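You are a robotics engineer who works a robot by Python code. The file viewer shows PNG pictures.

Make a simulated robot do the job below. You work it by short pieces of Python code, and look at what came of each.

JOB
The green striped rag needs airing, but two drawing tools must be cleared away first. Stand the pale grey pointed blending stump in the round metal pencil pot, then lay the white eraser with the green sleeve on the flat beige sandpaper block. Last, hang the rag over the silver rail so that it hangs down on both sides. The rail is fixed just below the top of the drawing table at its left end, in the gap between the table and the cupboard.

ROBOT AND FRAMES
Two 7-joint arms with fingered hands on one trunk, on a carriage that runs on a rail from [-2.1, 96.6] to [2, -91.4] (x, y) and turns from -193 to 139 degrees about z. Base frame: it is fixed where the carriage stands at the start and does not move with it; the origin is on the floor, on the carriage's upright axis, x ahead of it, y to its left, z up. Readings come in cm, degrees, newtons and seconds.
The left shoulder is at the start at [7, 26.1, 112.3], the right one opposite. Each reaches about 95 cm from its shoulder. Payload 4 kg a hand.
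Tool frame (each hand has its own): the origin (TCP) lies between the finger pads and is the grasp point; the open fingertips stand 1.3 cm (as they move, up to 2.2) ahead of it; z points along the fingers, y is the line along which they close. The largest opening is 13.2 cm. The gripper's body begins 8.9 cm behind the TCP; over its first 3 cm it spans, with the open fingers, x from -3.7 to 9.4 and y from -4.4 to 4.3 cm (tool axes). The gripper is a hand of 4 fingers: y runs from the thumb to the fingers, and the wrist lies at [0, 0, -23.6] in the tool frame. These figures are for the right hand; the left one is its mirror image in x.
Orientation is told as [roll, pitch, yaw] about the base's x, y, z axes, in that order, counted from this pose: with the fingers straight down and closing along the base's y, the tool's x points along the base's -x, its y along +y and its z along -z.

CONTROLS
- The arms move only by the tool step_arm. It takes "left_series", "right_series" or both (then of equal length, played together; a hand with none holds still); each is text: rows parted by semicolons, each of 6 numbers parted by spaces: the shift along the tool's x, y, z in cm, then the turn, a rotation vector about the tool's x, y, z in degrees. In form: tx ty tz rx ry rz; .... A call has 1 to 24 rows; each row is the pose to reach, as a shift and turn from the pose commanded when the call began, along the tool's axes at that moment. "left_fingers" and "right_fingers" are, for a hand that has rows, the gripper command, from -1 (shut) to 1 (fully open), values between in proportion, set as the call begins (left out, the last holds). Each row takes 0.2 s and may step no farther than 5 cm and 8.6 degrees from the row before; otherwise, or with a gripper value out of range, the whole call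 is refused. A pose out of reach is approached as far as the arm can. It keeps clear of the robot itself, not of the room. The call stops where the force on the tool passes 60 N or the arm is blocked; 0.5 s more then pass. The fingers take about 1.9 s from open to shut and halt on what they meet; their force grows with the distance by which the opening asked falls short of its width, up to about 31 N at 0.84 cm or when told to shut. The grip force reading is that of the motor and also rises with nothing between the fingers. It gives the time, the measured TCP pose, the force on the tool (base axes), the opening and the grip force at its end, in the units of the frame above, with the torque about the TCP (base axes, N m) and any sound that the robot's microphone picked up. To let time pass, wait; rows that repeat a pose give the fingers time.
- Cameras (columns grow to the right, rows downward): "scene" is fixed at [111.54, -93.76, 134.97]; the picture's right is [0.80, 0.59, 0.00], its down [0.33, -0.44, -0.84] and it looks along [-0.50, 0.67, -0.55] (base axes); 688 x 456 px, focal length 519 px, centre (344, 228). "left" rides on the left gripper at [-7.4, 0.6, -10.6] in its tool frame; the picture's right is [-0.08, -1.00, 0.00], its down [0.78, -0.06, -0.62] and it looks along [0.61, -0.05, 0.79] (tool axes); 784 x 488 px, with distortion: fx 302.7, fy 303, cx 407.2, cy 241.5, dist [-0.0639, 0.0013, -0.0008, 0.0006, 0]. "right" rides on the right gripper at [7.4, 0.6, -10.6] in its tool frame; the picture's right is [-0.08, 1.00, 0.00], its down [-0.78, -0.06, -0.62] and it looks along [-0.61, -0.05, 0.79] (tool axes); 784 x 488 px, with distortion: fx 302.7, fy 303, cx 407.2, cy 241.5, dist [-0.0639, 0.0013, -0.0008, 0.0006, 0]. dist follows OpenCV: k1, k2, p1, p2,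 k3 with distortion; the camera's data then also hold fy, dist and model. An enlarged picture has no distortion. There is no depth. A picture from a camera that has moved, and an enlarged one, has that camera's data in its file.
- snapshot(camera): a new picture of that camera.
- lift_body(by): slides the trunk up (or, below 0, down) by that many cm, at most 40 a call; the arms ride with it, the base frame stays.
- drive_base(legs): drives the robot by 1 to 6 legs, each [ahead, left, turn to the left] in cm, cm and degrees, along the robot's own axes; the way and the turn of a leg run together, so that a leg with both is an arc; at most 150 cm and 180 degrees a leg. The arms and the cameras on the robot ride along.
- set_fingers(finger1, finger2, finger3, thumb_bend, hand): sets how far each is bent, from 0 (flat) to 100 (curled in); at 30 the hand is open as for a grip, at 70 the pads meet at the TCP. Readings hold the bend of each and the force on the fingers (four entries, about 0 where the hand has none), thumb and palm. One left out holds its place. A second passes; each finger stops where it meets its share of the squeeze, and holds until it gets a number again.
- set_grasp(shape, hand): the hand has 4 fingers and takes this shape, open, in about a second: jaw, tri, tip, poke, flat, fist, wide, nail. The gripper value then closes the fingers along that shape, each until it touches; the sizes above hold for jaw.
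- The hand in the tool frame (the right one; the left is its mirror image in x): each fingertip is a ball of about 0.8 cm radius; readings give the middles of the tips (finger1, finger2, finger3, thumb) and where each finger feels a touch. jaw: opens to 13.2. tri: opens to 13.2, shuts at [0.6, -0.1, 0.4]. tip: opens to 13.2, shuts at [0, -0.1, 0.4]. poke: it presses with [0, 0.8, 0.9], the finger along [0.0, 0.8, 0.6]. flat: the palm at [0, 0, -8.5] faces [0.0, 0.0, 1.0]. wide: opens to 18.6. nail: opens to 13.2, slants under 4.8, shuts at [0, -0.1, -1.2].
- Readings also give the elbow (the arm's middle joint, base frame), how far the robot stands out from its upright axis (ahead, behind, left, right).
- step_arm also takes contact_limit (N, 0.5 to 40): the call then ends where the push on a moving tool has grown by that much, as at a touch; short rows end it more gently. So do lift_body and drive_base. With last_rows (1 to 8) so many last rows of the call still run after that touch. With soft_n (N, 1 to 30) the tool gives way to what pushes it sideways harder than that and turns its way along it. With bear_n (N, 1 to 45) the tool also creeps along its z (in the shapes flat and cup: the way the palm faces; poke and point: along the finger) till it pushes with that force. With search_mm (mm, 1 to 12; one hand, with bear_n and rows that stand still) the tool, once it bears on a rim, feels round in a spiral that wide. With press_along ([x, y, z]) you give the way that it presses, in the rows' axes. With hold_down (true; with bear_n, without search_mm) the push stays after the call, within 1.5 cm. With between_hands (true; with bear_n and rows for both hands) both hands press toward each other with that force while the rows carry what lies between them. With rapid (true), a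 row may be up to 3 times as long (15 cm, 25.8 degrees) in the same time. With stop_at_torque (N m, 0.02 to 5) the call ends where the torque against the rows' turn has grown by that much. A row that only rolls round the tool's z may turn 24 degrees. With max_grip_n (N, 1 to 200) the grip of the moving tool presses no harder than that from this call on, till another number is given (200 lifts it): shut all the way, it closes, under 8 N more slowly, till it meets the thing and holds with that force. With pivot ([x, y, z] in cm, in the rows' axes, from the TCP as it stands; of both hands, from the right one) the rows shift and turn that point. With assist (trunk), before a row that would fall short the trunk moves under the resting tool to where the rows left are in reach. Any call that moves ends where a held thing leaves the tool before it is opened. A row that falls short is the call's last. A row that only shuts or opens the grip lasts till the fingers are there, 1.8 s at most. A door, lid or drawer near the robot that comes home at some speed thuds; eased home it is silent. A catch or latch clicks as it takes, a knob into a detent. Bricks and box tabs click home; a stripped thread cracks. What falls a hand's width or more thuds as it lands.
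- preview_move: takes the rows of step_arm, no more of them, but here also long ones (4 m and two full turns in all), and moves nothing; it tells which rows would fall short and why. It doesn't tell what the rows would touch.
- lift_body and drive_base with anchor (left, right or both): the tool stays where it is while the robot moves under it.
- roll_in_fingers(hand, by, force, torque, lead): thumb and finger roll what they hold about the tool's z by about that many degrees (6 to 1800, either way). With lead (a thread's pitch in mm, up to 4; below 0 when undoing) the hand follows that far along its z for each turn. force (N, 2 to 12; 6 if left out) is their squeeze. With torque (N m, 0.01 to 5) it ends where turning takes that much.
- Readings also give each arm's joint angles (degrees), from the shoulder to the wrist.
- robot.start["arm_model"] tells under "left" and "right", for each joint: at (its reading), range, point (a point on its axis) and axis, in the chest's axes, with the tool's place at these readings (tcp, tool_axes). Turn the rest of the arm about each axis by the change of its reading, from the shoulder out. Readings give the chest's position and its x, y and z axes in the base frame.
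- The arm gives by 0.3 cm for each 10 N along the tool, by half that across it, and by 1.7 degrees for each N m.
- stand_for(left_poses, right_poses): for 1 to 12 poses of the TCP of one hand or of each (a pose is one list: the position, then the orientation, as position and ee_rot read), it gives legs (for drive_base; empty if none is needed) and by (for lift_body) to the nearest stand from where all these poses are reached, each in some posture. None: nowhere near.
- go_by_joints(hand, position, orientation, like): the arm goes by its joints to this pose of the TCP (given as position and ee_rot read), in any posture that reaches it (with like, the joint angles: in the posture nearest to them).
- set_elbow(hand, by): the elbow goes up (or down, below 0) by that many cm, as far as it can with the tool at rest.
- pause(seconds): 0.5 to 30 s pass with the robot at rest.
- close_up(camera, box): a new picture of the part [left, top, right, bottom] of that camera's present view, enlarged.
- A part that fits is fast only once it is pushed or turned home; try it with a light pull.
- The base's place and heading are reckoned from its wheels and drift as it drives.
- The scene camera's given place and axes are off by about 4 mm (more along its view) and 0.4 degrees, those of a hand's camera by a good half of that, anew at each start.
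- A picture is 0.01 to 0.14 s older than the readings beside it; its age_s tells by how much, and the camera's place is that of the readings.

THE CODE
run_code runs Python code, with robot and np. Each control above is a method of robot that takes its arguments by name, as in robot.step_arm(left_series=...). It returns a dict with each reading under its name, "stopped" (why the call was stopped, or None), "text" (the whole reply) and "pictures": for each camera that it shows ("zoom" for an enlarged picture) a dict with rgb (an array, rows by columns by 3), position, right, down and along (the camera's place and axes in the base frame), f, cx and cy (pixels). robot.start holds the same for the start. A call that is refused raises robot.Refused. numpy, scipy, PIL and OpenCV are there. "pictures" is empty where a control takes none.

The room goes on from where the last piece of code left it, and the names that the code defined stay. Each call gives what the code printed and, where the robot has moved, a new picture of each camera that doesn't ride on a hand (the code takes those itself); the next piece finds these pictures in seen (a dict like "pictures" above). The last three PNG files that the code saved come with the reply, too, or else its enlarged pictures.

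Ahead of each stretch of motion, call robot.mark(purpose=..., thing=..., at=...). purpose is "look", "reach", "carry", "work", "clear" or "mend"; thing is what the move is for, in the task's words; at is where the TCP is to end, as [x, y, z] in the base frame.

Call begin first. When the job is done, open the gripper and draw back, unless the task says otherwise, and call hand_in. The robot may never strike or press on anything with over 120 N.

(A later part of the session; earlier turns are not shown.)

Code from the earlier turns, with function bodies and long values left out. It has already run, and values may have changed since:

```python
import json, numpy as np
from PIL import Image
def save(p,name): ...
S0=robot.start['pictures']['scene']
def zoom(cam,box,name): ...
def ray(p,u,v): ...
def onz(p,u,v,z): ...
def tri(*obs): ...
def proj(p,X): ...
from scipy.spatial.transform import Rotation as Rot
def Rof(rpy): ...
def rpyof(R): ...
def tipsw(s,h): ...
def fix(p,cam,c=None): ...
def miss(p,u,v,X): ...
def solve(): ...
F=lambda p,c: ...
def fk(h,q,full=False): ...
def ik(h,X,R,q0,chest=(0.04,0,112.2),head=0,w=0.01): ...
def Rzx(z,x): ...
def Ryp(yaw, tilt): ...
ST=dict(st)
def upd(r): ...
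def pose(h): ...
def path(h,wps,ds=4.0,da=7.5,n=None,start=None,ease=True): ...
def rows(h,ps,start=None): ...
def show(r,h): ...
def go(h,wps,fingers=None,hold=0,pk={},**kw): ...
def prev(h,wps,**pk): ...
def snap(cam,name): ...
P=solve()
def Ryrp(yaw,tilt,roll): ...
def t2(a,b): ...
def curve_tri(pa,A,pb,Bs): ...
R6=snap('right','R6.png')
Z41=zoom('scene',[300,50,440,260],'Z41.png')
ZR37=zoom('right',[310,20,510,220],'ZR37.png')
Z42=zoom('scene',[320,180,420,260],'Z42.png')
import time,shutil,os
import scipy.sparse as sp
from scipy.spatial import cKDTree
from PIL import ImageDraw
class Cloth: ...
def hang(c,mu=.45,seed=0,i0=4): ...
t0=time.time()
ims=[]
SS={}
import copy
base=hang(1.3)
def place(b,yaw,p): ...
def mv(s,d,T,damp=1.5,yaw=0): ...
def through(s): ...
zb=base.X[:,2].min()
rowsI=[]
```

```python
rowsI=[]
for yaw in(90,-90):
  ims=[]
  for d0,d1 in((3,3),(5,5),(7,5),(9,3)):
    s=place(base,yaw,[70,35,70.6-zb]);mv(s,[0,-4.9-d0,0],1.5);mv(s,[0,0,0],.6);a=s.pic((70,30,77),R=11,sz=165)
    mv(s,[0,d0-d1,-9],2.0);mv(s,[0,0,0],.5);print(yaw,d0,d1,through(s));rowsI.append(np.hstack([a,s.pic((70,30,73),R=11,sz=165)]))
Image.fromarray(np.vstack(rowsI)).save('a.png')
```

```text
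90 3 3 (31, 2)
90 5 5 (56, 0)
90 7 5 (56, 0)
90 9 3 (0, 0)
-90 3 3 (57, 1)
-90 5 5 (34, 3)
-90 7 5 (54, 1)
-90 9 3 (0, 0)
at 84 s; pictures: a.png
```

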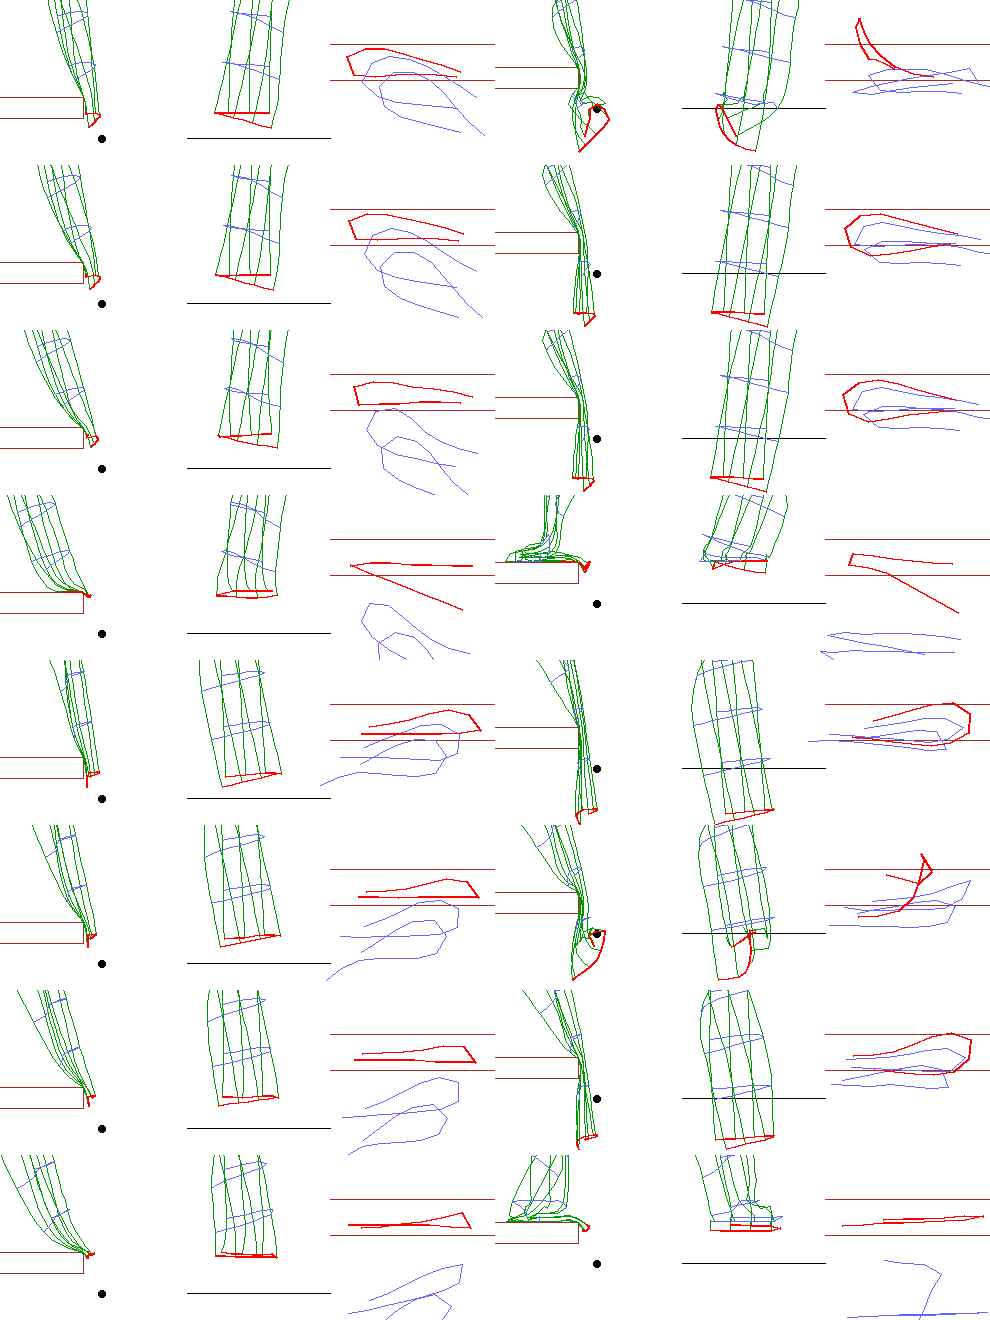

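```python
zs=fix(Z42,'scene');zr=fix(ZR37,'right')
print('bottom',tri((zs,272,394),(zr,350,70)))
print('lamp shade',tri((fix(S0,'scene'),618,71),(fix(R6,'right'),190,413)))
print('corners',tri((fix(Z41,'scene'),288,158),(zr,398,110)),tri((fix(Z41,'scene'),297,80),(zr,412,272)))
```

```text
bottom (array([ 67.6 , -32.18,  79.9 ]), [0.44, 0.44])
lamp shade (array([ 96.43,   2.26, 108.57]), [0.21, 0.21])
corners (array([ 65.43, -33.03, 103.79]), [0.38, 0.38]) (array([ 65.12, -30.92, 108.89]), [0.03, 0.03])
at 84 s; pictures: none, as the robot has not moved
```

```python
robot.mark(purpose='carry',thing='green striped rag',at=[65,27,112.7])
r=upd(robot.drive_base(legs=[[0,55,0]]));show(r,'right');print(r['left_position'],r['left_ee_rot'])
L2=snap('left','L2.png');R7=snap('right','R7.png')
```

```text
stopped None | t 87.8
  position [64.71, 26.68, 112.86]
  ee_rot [0.2, 0.1, 89.7]
  wrist_force [-0.2, 0.1, -0.2]
  finger_gap 0.0
  gripper_force 15.1
  finger forces [0.1, 0.0, 0.1, 0.1, 0.1, 0.0]
  fingertips [[2.33, 7.82, 0.35], [0.04, 0.88, 0.54], [-2.3, 7.81, 0.38], [0.02, -0.93, 0.38]]
  joint angles [92.5, 35.6, -74.8, 62.7, -96.0, 105.9, 26.7]
  elbow [37.38, 9.37, 127.63]
  chest [-1.01, 54.94, 125.66] [-1.3, 54.91, -0.1]
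[68.82, 86.71, 111.05] [-0.1, -46.3, 0.0]
at 90 s; pictures: scene, L2.png, R7.png
```

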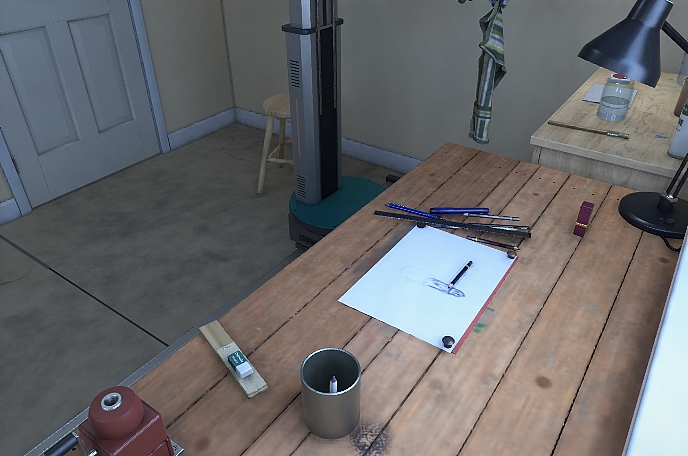

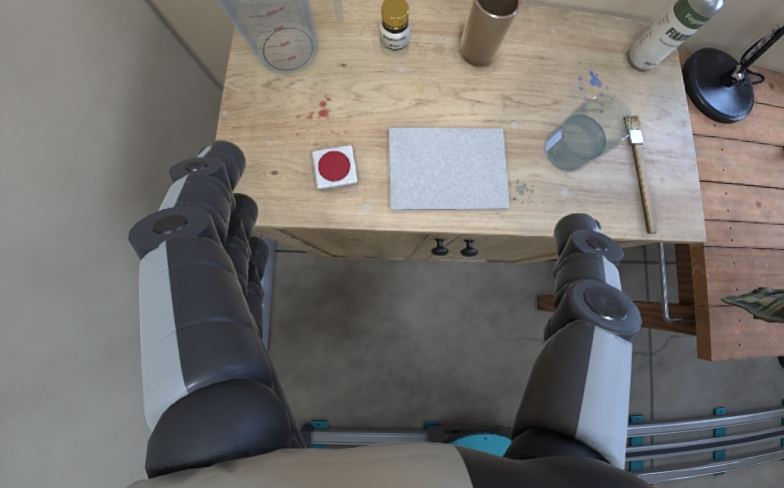

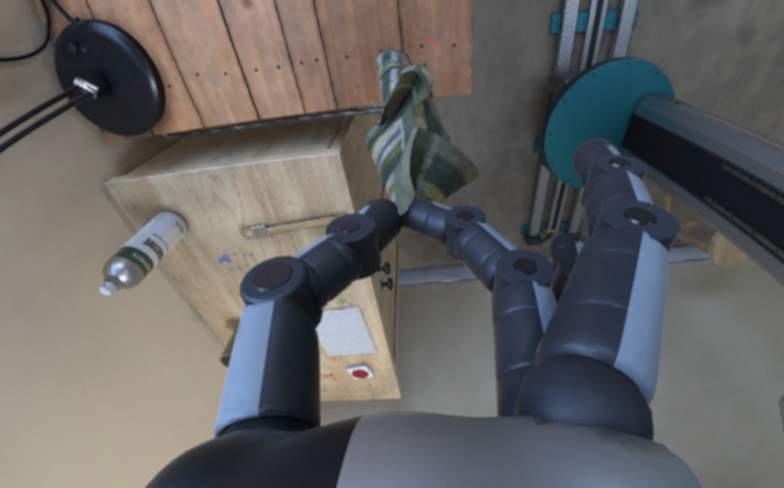

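```python
ZL10=zoom('left',[630,225,784,375],'ZL10.png');ZR39=zoom('right',[280,20,500,160],'ZR39.png');Z43=zoom('scene',[430,50,550,170],'Z43.png')
zl=fix(ZL10,'left');zr=fix(ZR39,'right')
for n in('tcorner','cup','h1','h2','h3','h4'): print(n,proj(zl,P[n]).round(0),proj(zr,P[n]).round(0))
```

```text
tcorner [385. 417.] [665. 269.]
cup [353.  53.] [233. 466.]
h1 [489. 374.] [609. 101.]
h2 [481. 295.] [500. 107.]
h3 [471. 199.] [366. 122.]
h4 [451. 119.] [255. 145.]
at 92 s; pictures: ZL10.png, ZR39.png, Z43.png
```

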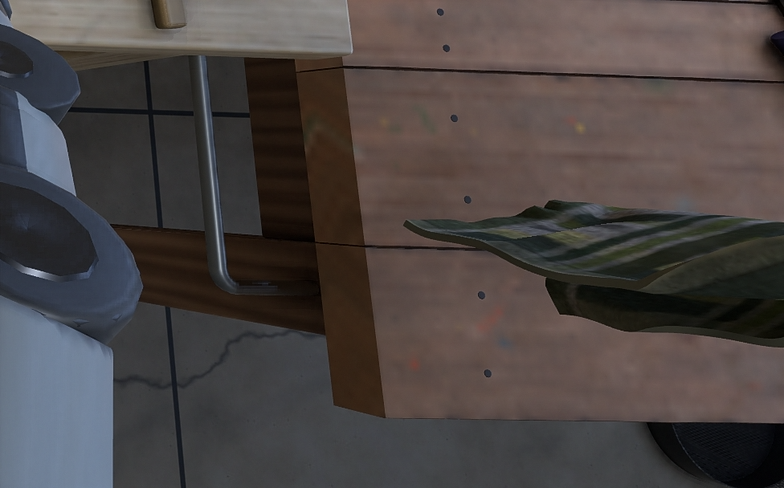

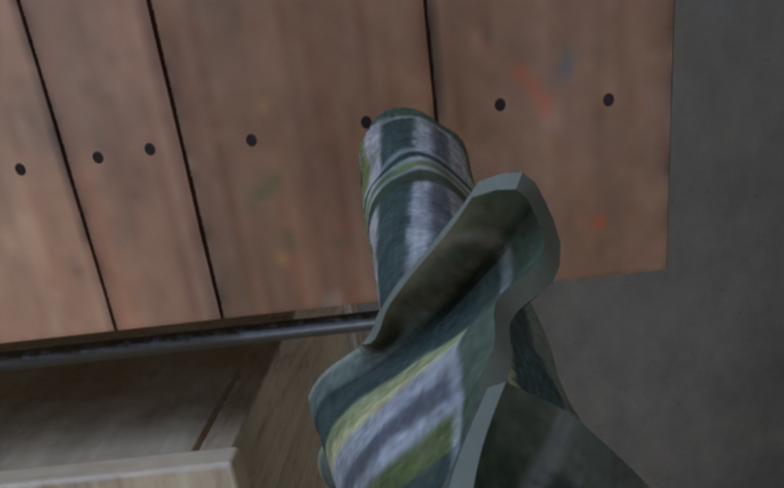

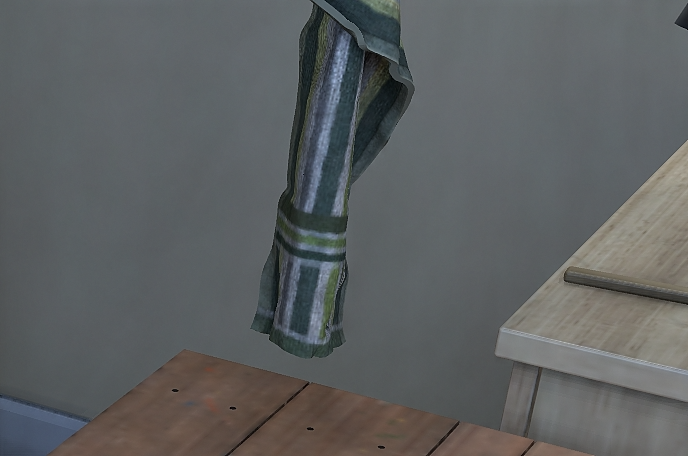

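```python
def ony(p,u,v,yf):
    o,d=ray(p,u,v);X=o+d*(yf(70)-o[1])/d[1];return o+d*(yf(X[0])-o[1])/d[1]
yr=lambda x:32.48+0.022*(x-65);ye=lambda x:30.05+0.022*(x-65)
print([ony(zl,u+2,v,yr).round(2) for u,v in[(198,60),(208,180),(215,260)]],'edge',ony(zl,336+2,405,ye).round(2),ony(zl,386+2,417,ye).round(2))
print(curve_tri(fix(ZR39,'right'),[(100,349),(330,325)],zl,[(190,-40),(198,60),(208,180),(215,260)]))
r=upd(robot.pause(seconds=1.5))
ZL11=zoom('left',[670,255,784,345],'ZL11.png');Z44=zoom('scene',[445,90,520,150],'Z44.png');ZR40=zoom('right',[350,35,450,135],'ZR40.png')
```

```text
[array([76.74, 32.74, 68.03]), array([68.46, 32.56, 67.91]), array([63.11, 32.44, 67.85])] edge [55.02 29.83 72.38] [55.06 29.83 75.06]
[(array([84.07, 32.92, 68.1 ]), [0.19, 0.19]), (array([71.62, 32.78, 67.96]), [0.01, 0.01])]
at 93 s; pictures: scene, ZL11.png, Z44.png, ZR40.png
```

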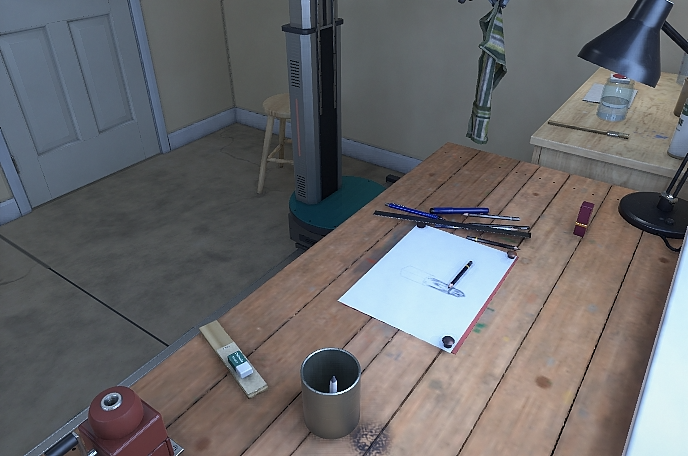

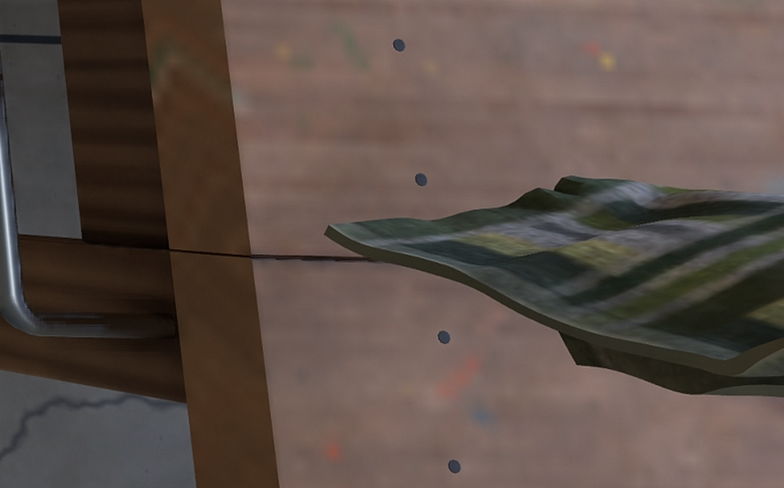

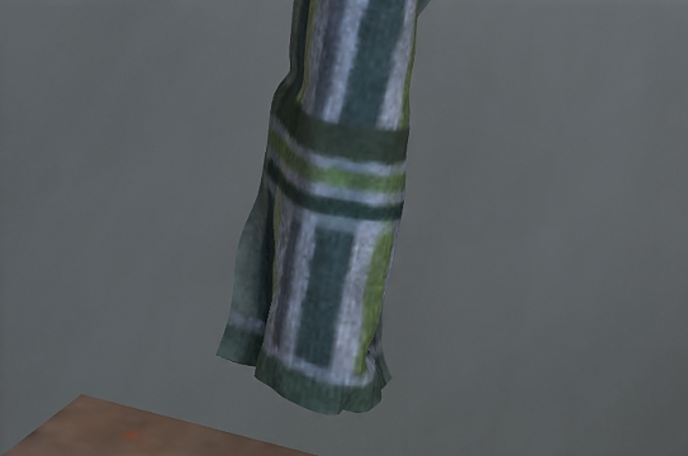

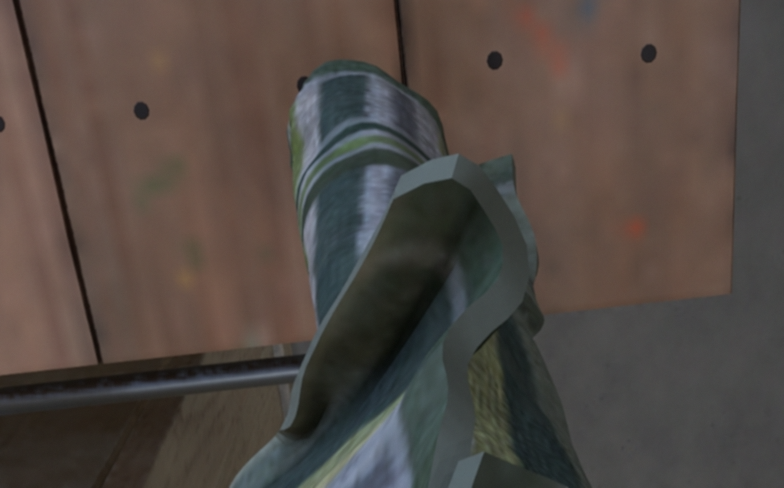

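```python
zl=fix(ZL11,'left');zs=fix(Z44,'scene');zr=fix(ZR40,'right')
print('wing A',tri((zs,217,355),(zr,512,155),(zl,577,364)))
print('wing B',tri((zs,391,378),(zl,328,228)))
print('k1',tri((zs,380,402),(zl,540,188)),'k2',tri((zs,340,412),(zl,565,178)))
print('bulge',[onz(zr,u,v,80).round(1) for u,v in[(290,125),(305,80),(340,60),(385,72),(430,108),(448,150)]])
print([onz(zs,u,v,79.8).round(1) for u,v in[(255,372),(290,400),(335,414),(375,408),(388,385)]])
print([onz(zl,u,v,79.3).round(1) for u,v in[(328,228),(400,221),(480,210),(540,188),(565,178)]])
```

```text
wing A (array([62.03, 24.95, 80.01]), [0.14, 0.14, 0.14])
wing B (array([65.98, 31.03, 78.18]), [0.05, 0.05])
k1 (array([67.7 , 25.43, 79.8 ]), [0.11, 0.11]) k2 (array([67.54, 23.95, 79.67]), [0.48, 0.48])
bulge [array([68. , 23.6, 80. ]), array([67.5, 22.6, 80. ]), array([66.5, 22.3, 80. ]), array([65.3, 22.6, 80. ]), array([64.2, 23.5, 80. ]), array([63.8, 24.6, 80. ])]
[array([63.4, 25.2, 79.8]), array([65.3, 23.8, 79.8]), array([67. , 23.6, 79.8]), array([67.9, 24.8, 79.8]), array([67.5, 26.8, 79.8])]
[array([65.9, 32.4, 79.3]), array([66.3, 29.8, 79.3]), array([66.8, 26.9, 79.3]), array([67.6, 24.7, 79.3]), array([68. , 23.7, 79.3])]
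at 93 s; pictures: none, as the robot has not moved
```

```python
def fit(c,seed=0,mu=.45):
    s=Cloth(c,mu,seed=seed);s.world=False;s.rz=68.0;i0=4;h=s.uv[1,0]
    s.X=np.c_[s.uv[:,0]-s.uv[i0,0],0.03*s.rng.standard_normal(s.n),-s.uv[:,1]]
    pi=np.array([s.I[j,i] for j in(0,1) for i in(i0-1,i0,i0+1)])
    cs=np.array([(61.8,24.8),(63.0,25.8),(63.9,24.9),(64.6,23.5),(66.2,22.8),(67.6,23.7),(67.8,25.4),(66.9,28),(66,31)])-[64.7,26.7]
    L=np.r_[0,np.cumsum(np.linalg.norm(np.diff(cs,axis=0),axis=1))];u=np.linspace(0,L[-1],s.nx);tg=np.c_[np.interp(u,L,cs[:,0]),np.interp(u,L,cs[:,1])]
    r=np.linalg.norm(s.uv[s.I[-1]]-s.uv[i0],axis=1);tg=np.c_[tg,-np.sqrt(r**2-(tg**2).sum(1))]
    b0=s.X[s.I[-1]].copy();cB=s.I[0,-1];c0=s.X[cB].copy()
    def top(t):
        a=min(t,1)*1.35;return np.array([[(i*h*np.cos(a)),-abs(i)*h*np.sin(a),-s.uv[s.I[j,0],1]] for j in(0,1) for i in(-1,0,1)])
    s.run(1.5,lambda t:(np.r_[pi,s.I[-1]],np.vstack([top(t*2),b0+(tg-b0)*min(1,t*1.5)])),damp=5)
    s.run(2.,lambda t:(pi,top(1)),damp=5);s.pi=pi;return s
FB={c:fit(c) for c in(1.0,1.2,1.4)}
Image.fromarray(np.vstack([FB[c].pic((0,0,-17)) for c in FB])).save('a.png')
```

```text
at 93 s; pictures: a.png
```

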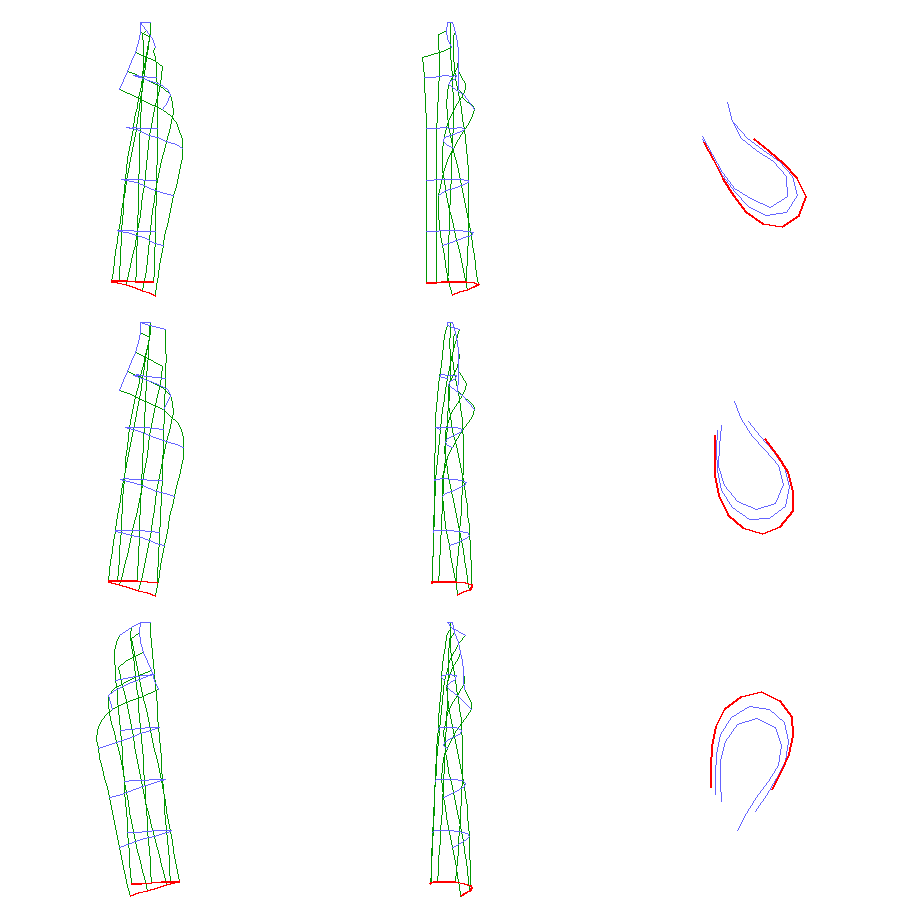

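```python
b=FB[1.2];zb=b.X[:,2].min();res={};t0=time.time()
for mu in(.4,.8):
  for yaw in(73,-105):
    for d0,d1 in((4,4),(6,5),(8,6)):
        s=place(b,yaw,[70,35,69.0-zb]);s.mu=mu;mv(s,[0,-4.9-d0,0],1.2);mv(s,[0,0,0],.3)
        bb=s.X[s.I[-1]];a=(bb[:,1].max().round(1),bb[:,2].min().round(1))
        mv(s,[0,(d0-d1)/2,-4],1.);mv(s,[0,(d0-d1)/2+1,-6],1.);mv(s,[0,0,0],.3);bb=s.X[s.I[-1]]
        print(mu,yaw,d0,d1,'lean ymax,zmin',a,'through',through(s),'hem top z',bb[:,2].max().round(1),round(time.time()-t0));res[mu,yaw,d0]=s
```

```text
0.4 73 4 4 lean ymax,zmin (np.float64(32.6), np.float64(69.6)) through (70, 0) hem top z 61.3 8
0.4 73 6 5 lean ymax,zmin (np.float64(32.2), np.float64(70.2)) through (68, 0) hem top z 61.5 16
0.4 73 8 6 lean ymax,zmin (np.float64(32.4), np.float64(71.3)) through (60, 0) hem top z 61.9 23
0.4 -105 4 4 lean ymax,zmin (np.float64(32.7), np.float64(69.5)) through (68, 2) hem top z 61.3 31
0.4 -105 6 5 lean ymax,zmin (np.float64(32.6), np.float64(69.9)) through (28, 28) hem top z 69.2 39
0.4 -105 8 6 lean ymax,zmin (np.float64(32.3), np.float64(70.9)) through (67, 1) hem top z 61.7 47
0.8 73 4 4 lean ymax,zmin (np.float64(32.6), np.float64(69.6)) through (69, 0) hem top z 61.4 55
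0.8 73 6 5 lean ymax,zmin (np.float64(32.5), np.float64(70.1)) through (65, 0) hem top z 61.9 62
0.8 73 8 6 lean ymax,zmin (np.float64(32.3), np.float64(71.1)) through (48, 0) hem top z 65.4 69
0.8 -105 4 4 lean ymax,zmin (np.float64(32.7), np.float64(69.4)) through (65, 0) hem top z 61.3 77
0.8 -105 6 5 lean ymax,zmin (np.float64(32.6), np.float64(69.9)) through (58, 0) hem top z 62.2 85
0.8 -105 8 6 lean ymax,zmin (np.float64(32.3), np.float64(70.7)) through (3, 0) hem top z 68.6 92
at 93 s; pictures: none, as the robot has not moved
```

```python
q=np.array(ST['right_joint angles'])
def Rd(yaw,tilt,lean=0): return Rot.from_euler('y',-lean,degrees=True).as_matrix()@Ryp(yaw,tilt)
for ch in(125.6,112.6):
  q=np.array(ST['right_joint angles']);print('chest',ch)
  for X,R in[([69,36,103.5],Rd(163,0)),([69,24.5,103.5],Rd(163,0)),([69,28,86],Rd(163,0)),([68.5,40,81],Rd(125,15,4)),([68,46.5,70],Rd(100,30,8)),([67.5,42,57],Rd(90,38,10)),([67.5,45,61],Rd(90,35,10))]:
    q,e,el=ik('right',X,R,q,chest=np.array([-1.1,54.94,ch]));print(X,q.round(0),round(e,2),el.round(0),'wrist',(X-23.6*R[:,2]).round(0))
def mv2(s,d,T,dR):
    p0=s.X[s.pi].copy();c=p0.mean(0);d=np.array(d,float);rv=Rot.from_matrix(dR).as_rotvec()
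    s.run(T,lambda t:(s.pi,Rot.from_rotvec(rv*t).apply(p0-c)+c+d*t))
rowsI=[]
for mu,end in((.4,[67.5,42,57]),(.4,[67.5,45,61]),(.8,[67.5,42,57]),(.2,[67.5,42,57])):
    s=copy.deepcopy(res[max(mu,.4),73,6]);s.mu=mu;Rp_=Rd(163,0)
    for X,R,T_ in[([69,29,85],Rd(163,0),1.2),([68.5,40,81],Rd(125,15,4),1.),([68,46.5,70],Rd(100,30,8),1.),(end,Rd(90,38,10),1.)]:
        mv2(s,np.array(X)-s.X[s.pi].mean(0),T_,R@Rp_.T);Rp_=R
    mv(s,[0,0,0],.4);a=s.pic((70,34,62),R=16,sz=220);s.run(1.5,None,damp=3);print(mu,end,through(s));rowsI.append(np.hstack([a,s.pic((70,34,62),R=16,sz=220)]))
Image.fromarray(np.vstack(rowsI)).save('a.png')
```

```text
chest 125.6
[69, 36, 103.5] [ 87.  22. -79.  51. -98.  96. -45.] 0.0 [ 42.  18. 124.] wrist [ 69.  36. 127.]
[69, 24.5, 103.5] [ 87.  33. -79.  52. -98.  96. -55.] 0.0 [ 39.  11. 124.] wrist [ 69.  24. 127.]
[69, 28, 86] [  73.   27.  -81.   45. -102.   80.  -55.] 0.0 [ 39.  15. 116.] wrist [ 69.  28. 110.]
[68.5, 40, 81] [  70.   14.  -85.   52. -124.   77.    8.] 0.0 [ 41.  23. 113.] wrist [ 63.  45. 103.]
[68, 46.5, 70] [  60.  -17.  -62.    7. -164.   69.   30.] 2.24 [ 37.  42. 110.] wrist [63. 58. 90.]
[67.5, 42, 57] [  52.  -12.  -70.    7. -164.   61.   45.] 9.12 [ 35.  40. 104.] wrist [64. 57. 75.]
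[67.5, 45, 61] [  54.  -15.  -67.    7. -164.   64.   44.] 7.29 [ 35.  41. 106.] wrist [64. 59. 80.]
chest 112.6
[69, 36, 103.5] [ 98.  19. -77.  45. -96. 106. -48.] 0.0 [ 42.  19. 118.] wrist [ 69.  36. 127.]
[69, 24.5, 103.5] [ 98.  30. -77.  46. -97. 107. -58.] 0.0 [ 39.  13. 118.] wrist [ 69.  24. 127.]
[69, 28, 86] [ 83.  30. -79.  52. -99.  92. -52.] 0.0 [ 39.  13. 109.] wrist [ 69.  28. 110.]
[68.5, 40, 81] [  79.   18.  -82.   63. -119.   89.    9.] 0.0 [ 42.  20. 106.] wrist [ 63.  45. 103.]
[68, 46.5, 70] [  72.   -6.  -88.   33. -134.   88.   36.] 0.0 [ 41.  36. 101.] wrist [63. 58. 90.]
[67.5, 42, 57] [  60.  -15.  -66.    7. -164.   74.   40.] 3.08 [37. 41. 96.] wrist [64. 57. 75.]
[67.5, 45, 61] [  63.  -17.  -63.    7. -164.   77.   39.] 1.83 [38. 43. 98.] wrist [64. 59. 80.]
0.4 [67.5, 42, 57] (18, 320)
0.4 [67.5, 45, 61] (0, 338)
0.8 [67.5, 42, 57] (48, 290)
0.2 [67.5, 42, 57] (82, 256)
at 93 s; pictures: a.png
```

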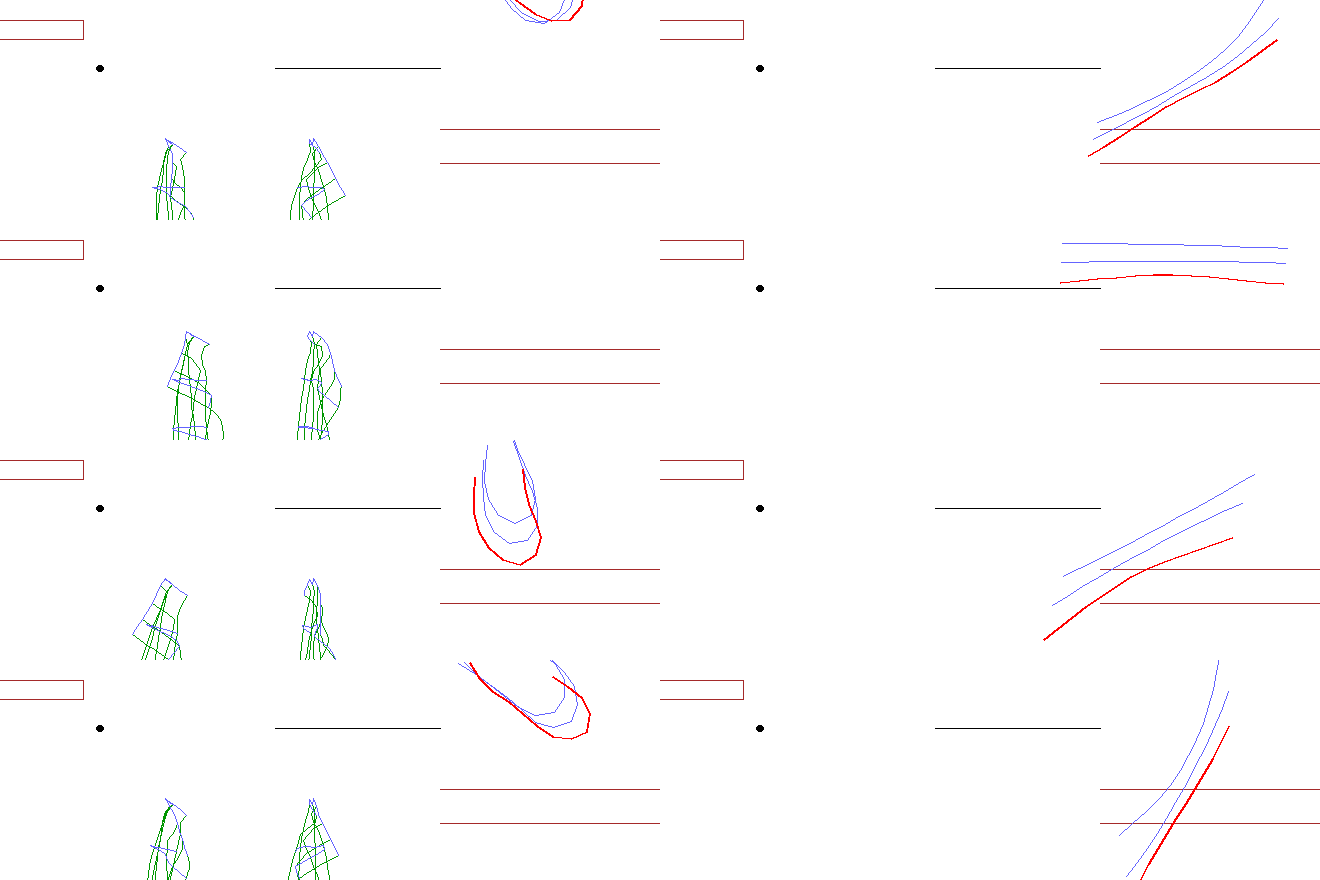

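```python
import inspect,types
def run2(s,T,pinf,damp=1.5,dt=3e-4):
    N=int(T/dt);X,V=s.X,s.V;h=.2
    for it in range(N):
        Y=s.P@X;U=s.P@V
        if it%16==0:
            pr=cKDTree(Y).query_pairs(.85,output_type='ndarray');pr=pr[np.abs(s.puv[pr[:,0]]-s.puv[pr[:,1]]).max(1)>1.5]
        d=s.D@X;l=np.sqrt((d*d).sum(1));d/=l[:,None];f=s.k*(l-s.l0)+40*((s.D@V)*d).sum(1)
        Fv=-(s.Dt@(d*f[:,None]))-s.Q@(X+0.002*V)-damp*V;Fv[:,2]-=981;G=np.zeros_like(Y)
        def con(pen,nn,ur,kk):
            un=(ur*nn).sum(1);fn=np.maximum(kk*pen-60*un,0);ut=ur-un[:,None]*nn
            return nn*fn[:,None]-ut*(s.mu*fn/np.sqrt((ut*ut).sum(1)+.3))[:,None]
        if len(pr):
            d=Y[pr[:,0]]-Y[pr[:,1]];l=np.sqrt((d*d).sum(1))+1e-9;k=l<.6
            if k.any():
                q=pr[k];g=con(.6-l[k],d[k]/l[k,None],U[q[:,0]]-U[q[:,1]],2.5e5);np.add.at(G,q[:,0],g);np.add.at(G,q[:,1],-g)
        for lo,hi in(((55,-90,72.3),(130,30.1,75)),((76.7,36.45,0),(130,110,77.5)),((75.4,35.4,77.5),(130,110,80))):
            lo=np.array(lo)+.35;hi=np.array(hi)-.35;d=Y-np.clip(Y,lo,hi);l=np.sqrt((d*d).sum(1))+1e-9;k=np.nonzero(l<h+.35)[0]
            if len(k):G[k]+=con(h+.35-l[k],d[k]/l[k,None],U[k],3e5)
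        for lo,hi in(((62,32.55,s.rz),(108,32.55,s.rz)),((62,24,s.rz),(62,32.55,s.rz))):
            d=Y-np.clip(Y,lo,hi);l=np.sqrt((d*d).sum(1));k=np.nonzero(l<h+.5)[0]
            if len(k):G[k]+=con(h+.5-l[k],d[k]/l[k,None],U[k],9e5)
        V+=dt*(Fv+s.Pt@G)
        if it%10==0: pi,pp=pinf(min(1,(it+10)/N)) if pinf else (None,None);pv=None if pi is None else (pp-X[pi])/(10*dt)
        if pi is not None: V[pi]=pv
        X+=dt*V
Cloth.run=run2
DR=[([69,29.5,85],Rd(163,0)),([68.5,39.5,81],Rd(135,5,4)),([68,46,70],Rd(115,12,8)),([67.5,43,57.5],Rd(112,14,10))]
for ch in(112.6,106,100):
  q=np.array([87,33,-79,52,-98,96,-55.]);print('chest',ch)
  for X,R in DR:
    q,e,el=ik('right',X,R,q,chest=np.array([-1.1,54.94,ch]));print(X,q.round(0),round(e,2),el.round(0),'wrist',(X-23.6*R[:,2]).round(0),'cam',(X+R@[9.4,.6,-8.9]).round(1))
rowsI=[]
for mu in(.4,.8,.2):
    s=copy.deepcopy(res[max(mu,.4),73,6]);s.mu=mu;Rp_=Rd(163,0)
    for X,R in DR:
        mv2(s,np.array(X)-s.X[s.pi].mean(0),1.,R@Rp_.T);Rp_=R
    mv(s,[0,0,0],.4);a=s.pic((70,34,62),R=16,sz=220);s.run(1.5,None,damp=3);print(mu,through(s));rowsI.append(np.hstack([a,s.pic((70,34,62),R=16,sz=220)]))
Image.fromarray(np.vstack(rowsI)).save('a.png')
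```

```text
chest 112.6
[69, 29.5, 85] [ 82.  29. -80.  52. -99.  91. -50.] 0.0 [ 40.  14. 109.] wrist [ 69.  30. 109.] cam [77.8 26.2 93.9]
[68.5, 39.5, 81] [  79.   21.  -81.   59. -109.   85.   -7.] 0.0 [ 41.  18. 106.] wrist [ 65.  41. 104.] cam [73.5 33.  91.1]
[68, 46, 70] [  72.    9.  -86.   51. -122.   78.   22.] 0.0 [ 41.  26. 101.] wrist [63. 50. 93.] cam [69.1 39.1 80.9]
[67.5, 43, 57.5] [  62.    4.  -88.   36. -129.   64.   23.] 0.0 [39. 29. 95.] wrist [61. 48. 80.] cam [67.6 36.3 68.6]
chest 106
[69, 29.5, 85] [ 88.  29. -79.  52. -98.  97. -50.] 0.0 [ 40.  14. 105.] wrist [ 69.  30. 109.] cam [77.8 26.2 93.9]
[68.5, 39.5, 81] [  84.   22.  -80.   61. -106.   91.   -7.] 0.0 [ 42.  18. 103.] wrist [ 65.  41. 104.] cam [73.5 33.  91.1]
[68, 46, 70] [  77.   11.  -85.   57. -119.   84.   23.] 0.0 [42. 25. 98.] wrist [63. 50. 93.] cam [69.1 39.1 80.9]
[67.5, 43, 57.5] [  67.   10.  -88.   50. -127.   73.   27.] 0.0 [40. 25. 92.] wrist [61. 48. 80.] cam [67.6 36.3 68.6]
chest 100
[69, 29.5, 85] [ 93.  28. -78.  50. -97. 102. -51.] 0.0 [ 40.  14. 102.] wrist [ 69.  30. 109.] cam [77.8 26.2 93.9]
[68.5, 39.5, 81] [  89.   21.  -79.   60. -104.   96.   -8.] 0.0 [ 42.  18. 100.] wrist [ 65.  41. 104.] cam [73.5 33.  91.1]
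[68, 46, 70] [  82.   12.  -84.   60. -116.   89.   23.] 0.0 [43. 24. 95.] wrist [63. 50. 93.] cam [69.1 39.1 80.9]
[67.5, 43, 57.5] [  72.   13.  -88.   57. -124.   79.   29.] 0.0 [41. 23. 89.] wrist [61. 48. 80.] cam [67.6 36.3 68.6]
0.4 (157, 132)
0.8 (164, 130)
0.2 (141, 152)
at 93 s; pictures: a.png
```

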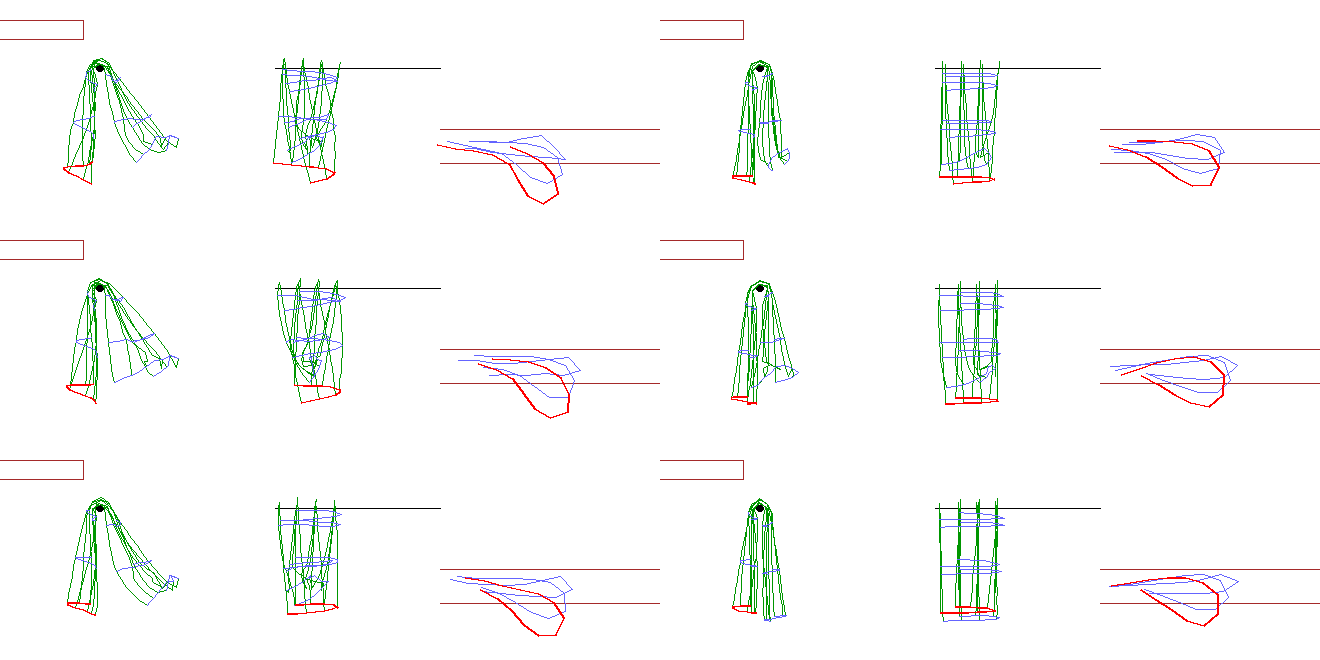

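```python
Rf=Ryp(163,0)
robot.mark(purpose='carry',thing='green striped rag',at=[70,24.6,104.2])
w=[([68.5,34,111.5],Ryp(140,0)),([70,35.2,104.2],Rf)]
prev('right',w,ds=1.4,da=5.5)
r=go('right',w,pk=dict(ds=1.4,da=5.5),hold=4)
ZL12=zoom('left',[640,225,784,345],'ZL12.png');Z45=zoom('scene',[450,30,590,190],'Z45.png');ZR41=zoom('right',[280,0,520,200],'ZR41.png')
```

```text
16 rows
every row is in reach
right fingertips at the last pose, as now bent (base frame): [[70.0, 27.2, 103.8], [69.8, 34.6, 103.7], [65.6, 28.5, 103.8], [70.3, 36.3, 103.8]]
stopped None | t 97.2
  position [70.06, 35.37, 104.19]
  ee_rot [-0.2, -0.1, 162.8]
  wrist_force [-0.2, 0.2, -0.8]
  finger_gap 0.0
  gripper_force 15.5
  finger forces [0.0, 0.0, 0.0, 0.0, 0.0, 0.0]
  fingertips [[2.33, 7.82, 0.35], [0.04, 0.88, 0.54], [-2.3, 7.81, 0.38], [0.02, -0.93, 0.38]]
  joint angles [87.7, 20.8, -79.0, 46.6, -98.4, 95.9, -47.8]
  elbow [41.53, 18.32, 124.88]
  chest [-1.18, 54.9, 125.77] [-1.3, 54.92, -0.1]
at 100 s; pictures: scene, ZL12.png, Z45.png, ZR41.png
```

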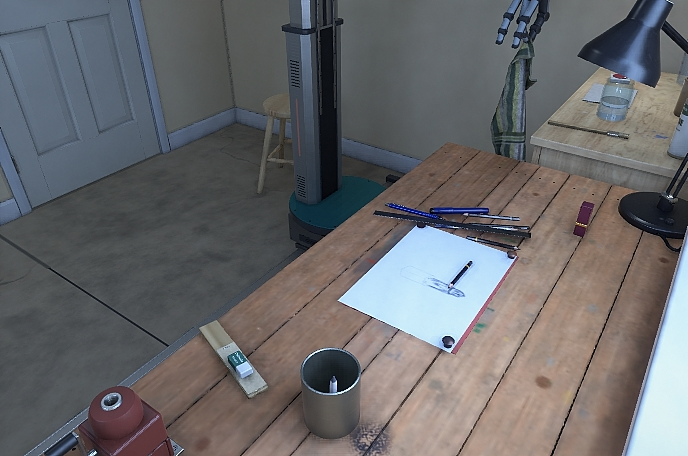

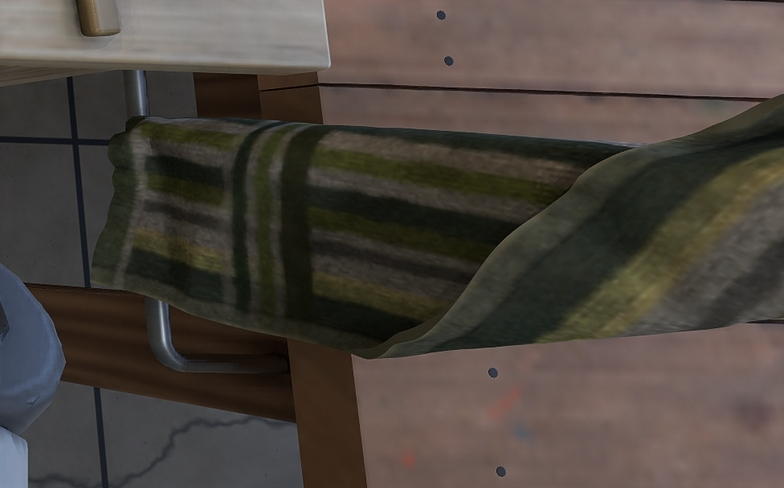

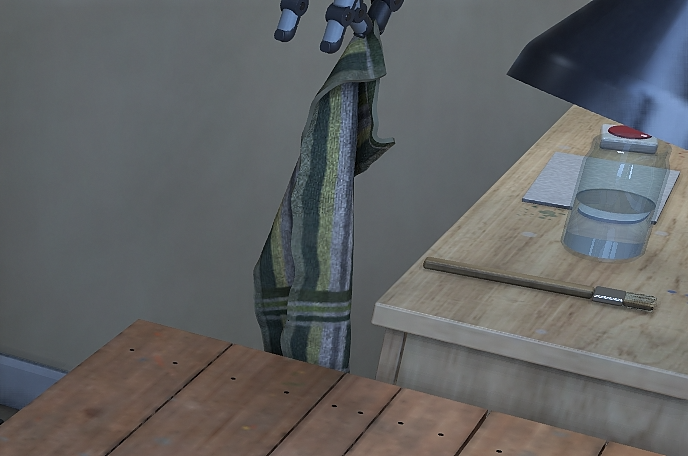

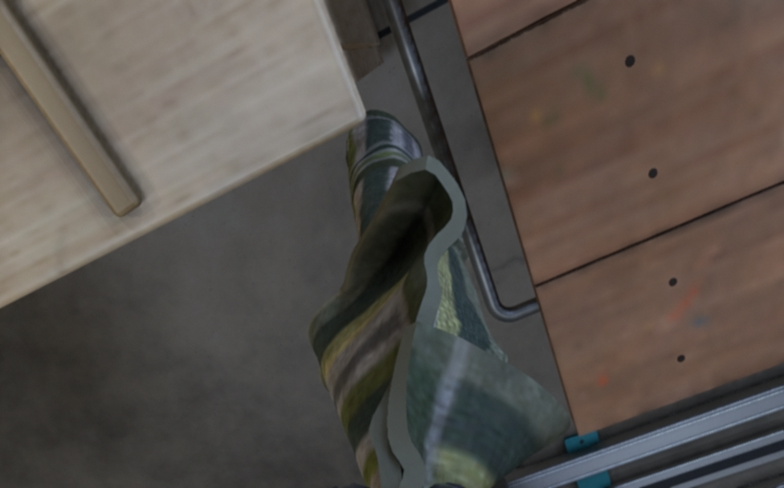

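```python
p0,R0_=pose('right')
r=go('right',[([70.2,24.8,104.1],Rf)],pk=dict(ds=1.2),hold=3)
ZL13=zoom('left',[640,225,784,345],'ZL13.png');Z46=zoom('scene',[450,30,590,190],'Z46.png');ZR42=zoom('right',[260,20,460,200],'ZR42.png')
```

```text
stopped None | t 103.8
  position [70.23, 24.77, 104.17]
  ee_rot [-0.1, 0.3, 163.2]
  wrist_force [-0.1, -0.2, 0.7]
  finger_gap 0.0
  gripper_force 15.2
  finger forces [0.0, 0.0, 0.0, 0.0, 0.1, 0.0]
  fingertips [[2.33, 7.82, 0.35], [0.04, 0.88, 0.54], [-2.3, 7.81, 0.38], [0.02, -0.93, 0.38]]
  joint angles [87.7, 30.3, -79.1, 47.2, -98.3, 95.5, -57.1]
  elbow [39.46, 12.42, 124.87]
  chest [-1.18, 54.91, 125.77] [-1.3, 54.92, -0.1]
at 106 s; pictures: scene, ZL13.png, Z46.png, ZR42.png
```

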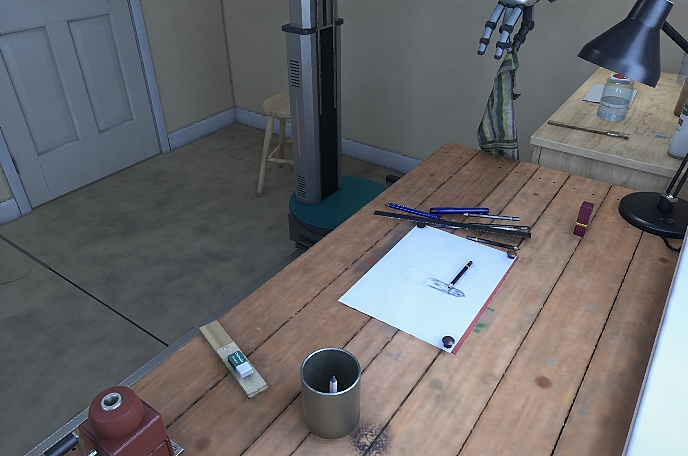

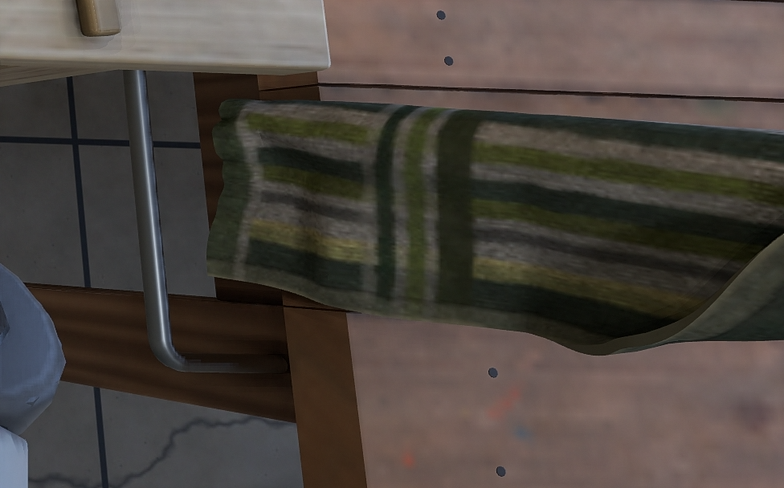

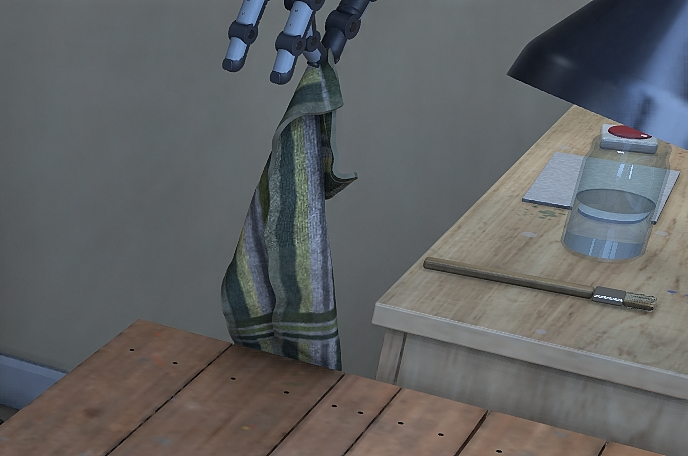

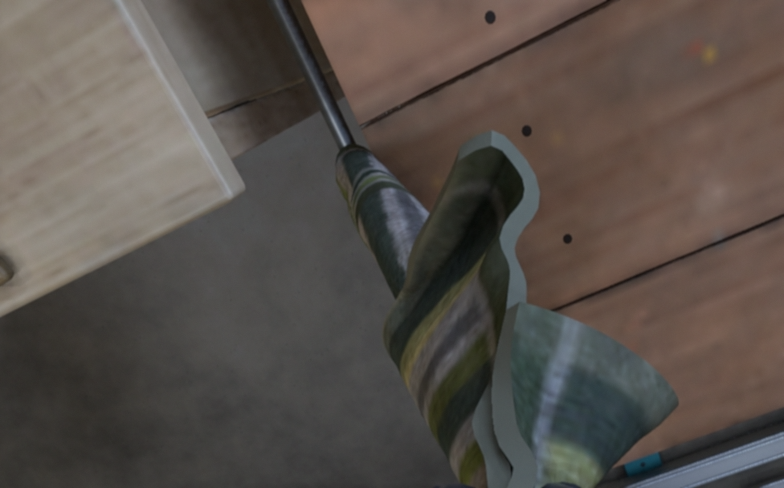

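```python
zl=fix(ZL13,'left');zr=fix(ZR42,'right')
print(curve_tri(zl,[(222,103),(213,130),(213,155),(220,180)],zr,[(365,147),(345,148),(337,160),(338,180),(352,215),(375,260)]))
print('rail',curve_tri(zr,[(340,135)],zl,[(133,40),(136,72),(146,200),(157,330)]))
for u,v in[(208,272),(213,222),(213,140)]:
    print([onz(zl,u,v,z).round(1) for z in(69.5,70,70.5,71,71.5)])
```

```text
[(array([74.9 , 31.79, 71.62]), [0.0, 0.0]), (array([73.39, 32.97, 72.15]), [0.0, 0.0]), (array([72.13, 33.05, 72.12]), [0.01, 0.01]), (array([70.86, 32.97, 72.29]), [0.01, 0.01])]
rail [(array([75.39, 32.82, 68.03]), [0.02, 0.02])]
[array([66.2, 31.1, 69.5]), array([66.2, 31.6, 70. ]), array([66.2, 32.2, 70.5]), array([66.2, 32.7, 71. ]), array([66.2, 33.2, 71.5])]
[array([68.9, 30.6, 69.5]), array([68.8, 31.1, 70. ]), array([68.8, 31.7, 70.5]), array([68.8, 32.2, 71. ]), array([68.8, 32.7, 71.5])]
[array([73.2, 30.2, 69.5]), array([73.2, 30.7, 70. ]), array([73.1, 31.3, 70.5]), array([73. , 31.8, 71. ]), array([73. , 32.3, 71.5])]
at 106 s; pictures: none, as the robot has not moved
```

```python
robot.mark(purpose='carry',thing='green striped rag',at=[70.2,23.8,100.8])
r=go('right',[([70.2,23.8,100.8],Rf)],pk=dict(n=5),hold=1)
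ZL14=zoom('left',[640,225,784,345],'ZL14.png');Z47=zoom('scene',[450,30,590,190],'Z47.png');ZR43=zoom('right',[260,20,460,200],'ZR43.png')
```

```text
stopped None | t 107.8
  position [70.29, 23.86, 100.9]
  ee_rot [0.5, 0.0, 163.2]
  wrist_force [-1.0, -0.7, -0.5]
  finger_gap 0.0
  gripper_force 15.1
  finger forces [0.1, 0.0, 0.1, 0.1, 0.0, 0.0]
  fingertips [[2.33, 7.82, 0.35], [0.04, 0.88, 0.54], [-2.3, 7.81, 0.38], [0.02, -0.93, 0.38]]
  joint angles [85.0, 30.9, -79.6, 46.6, -98.9, 93.0, -58.3]
  elbow [38.99, 12.12, 123.61]
  chest [-1.2, 54.9, 125.77] [-1.3, 54.92, -0.1]
at 109 s; pictures: scene, ZL14.png, Z47.png, ZR43.png
```

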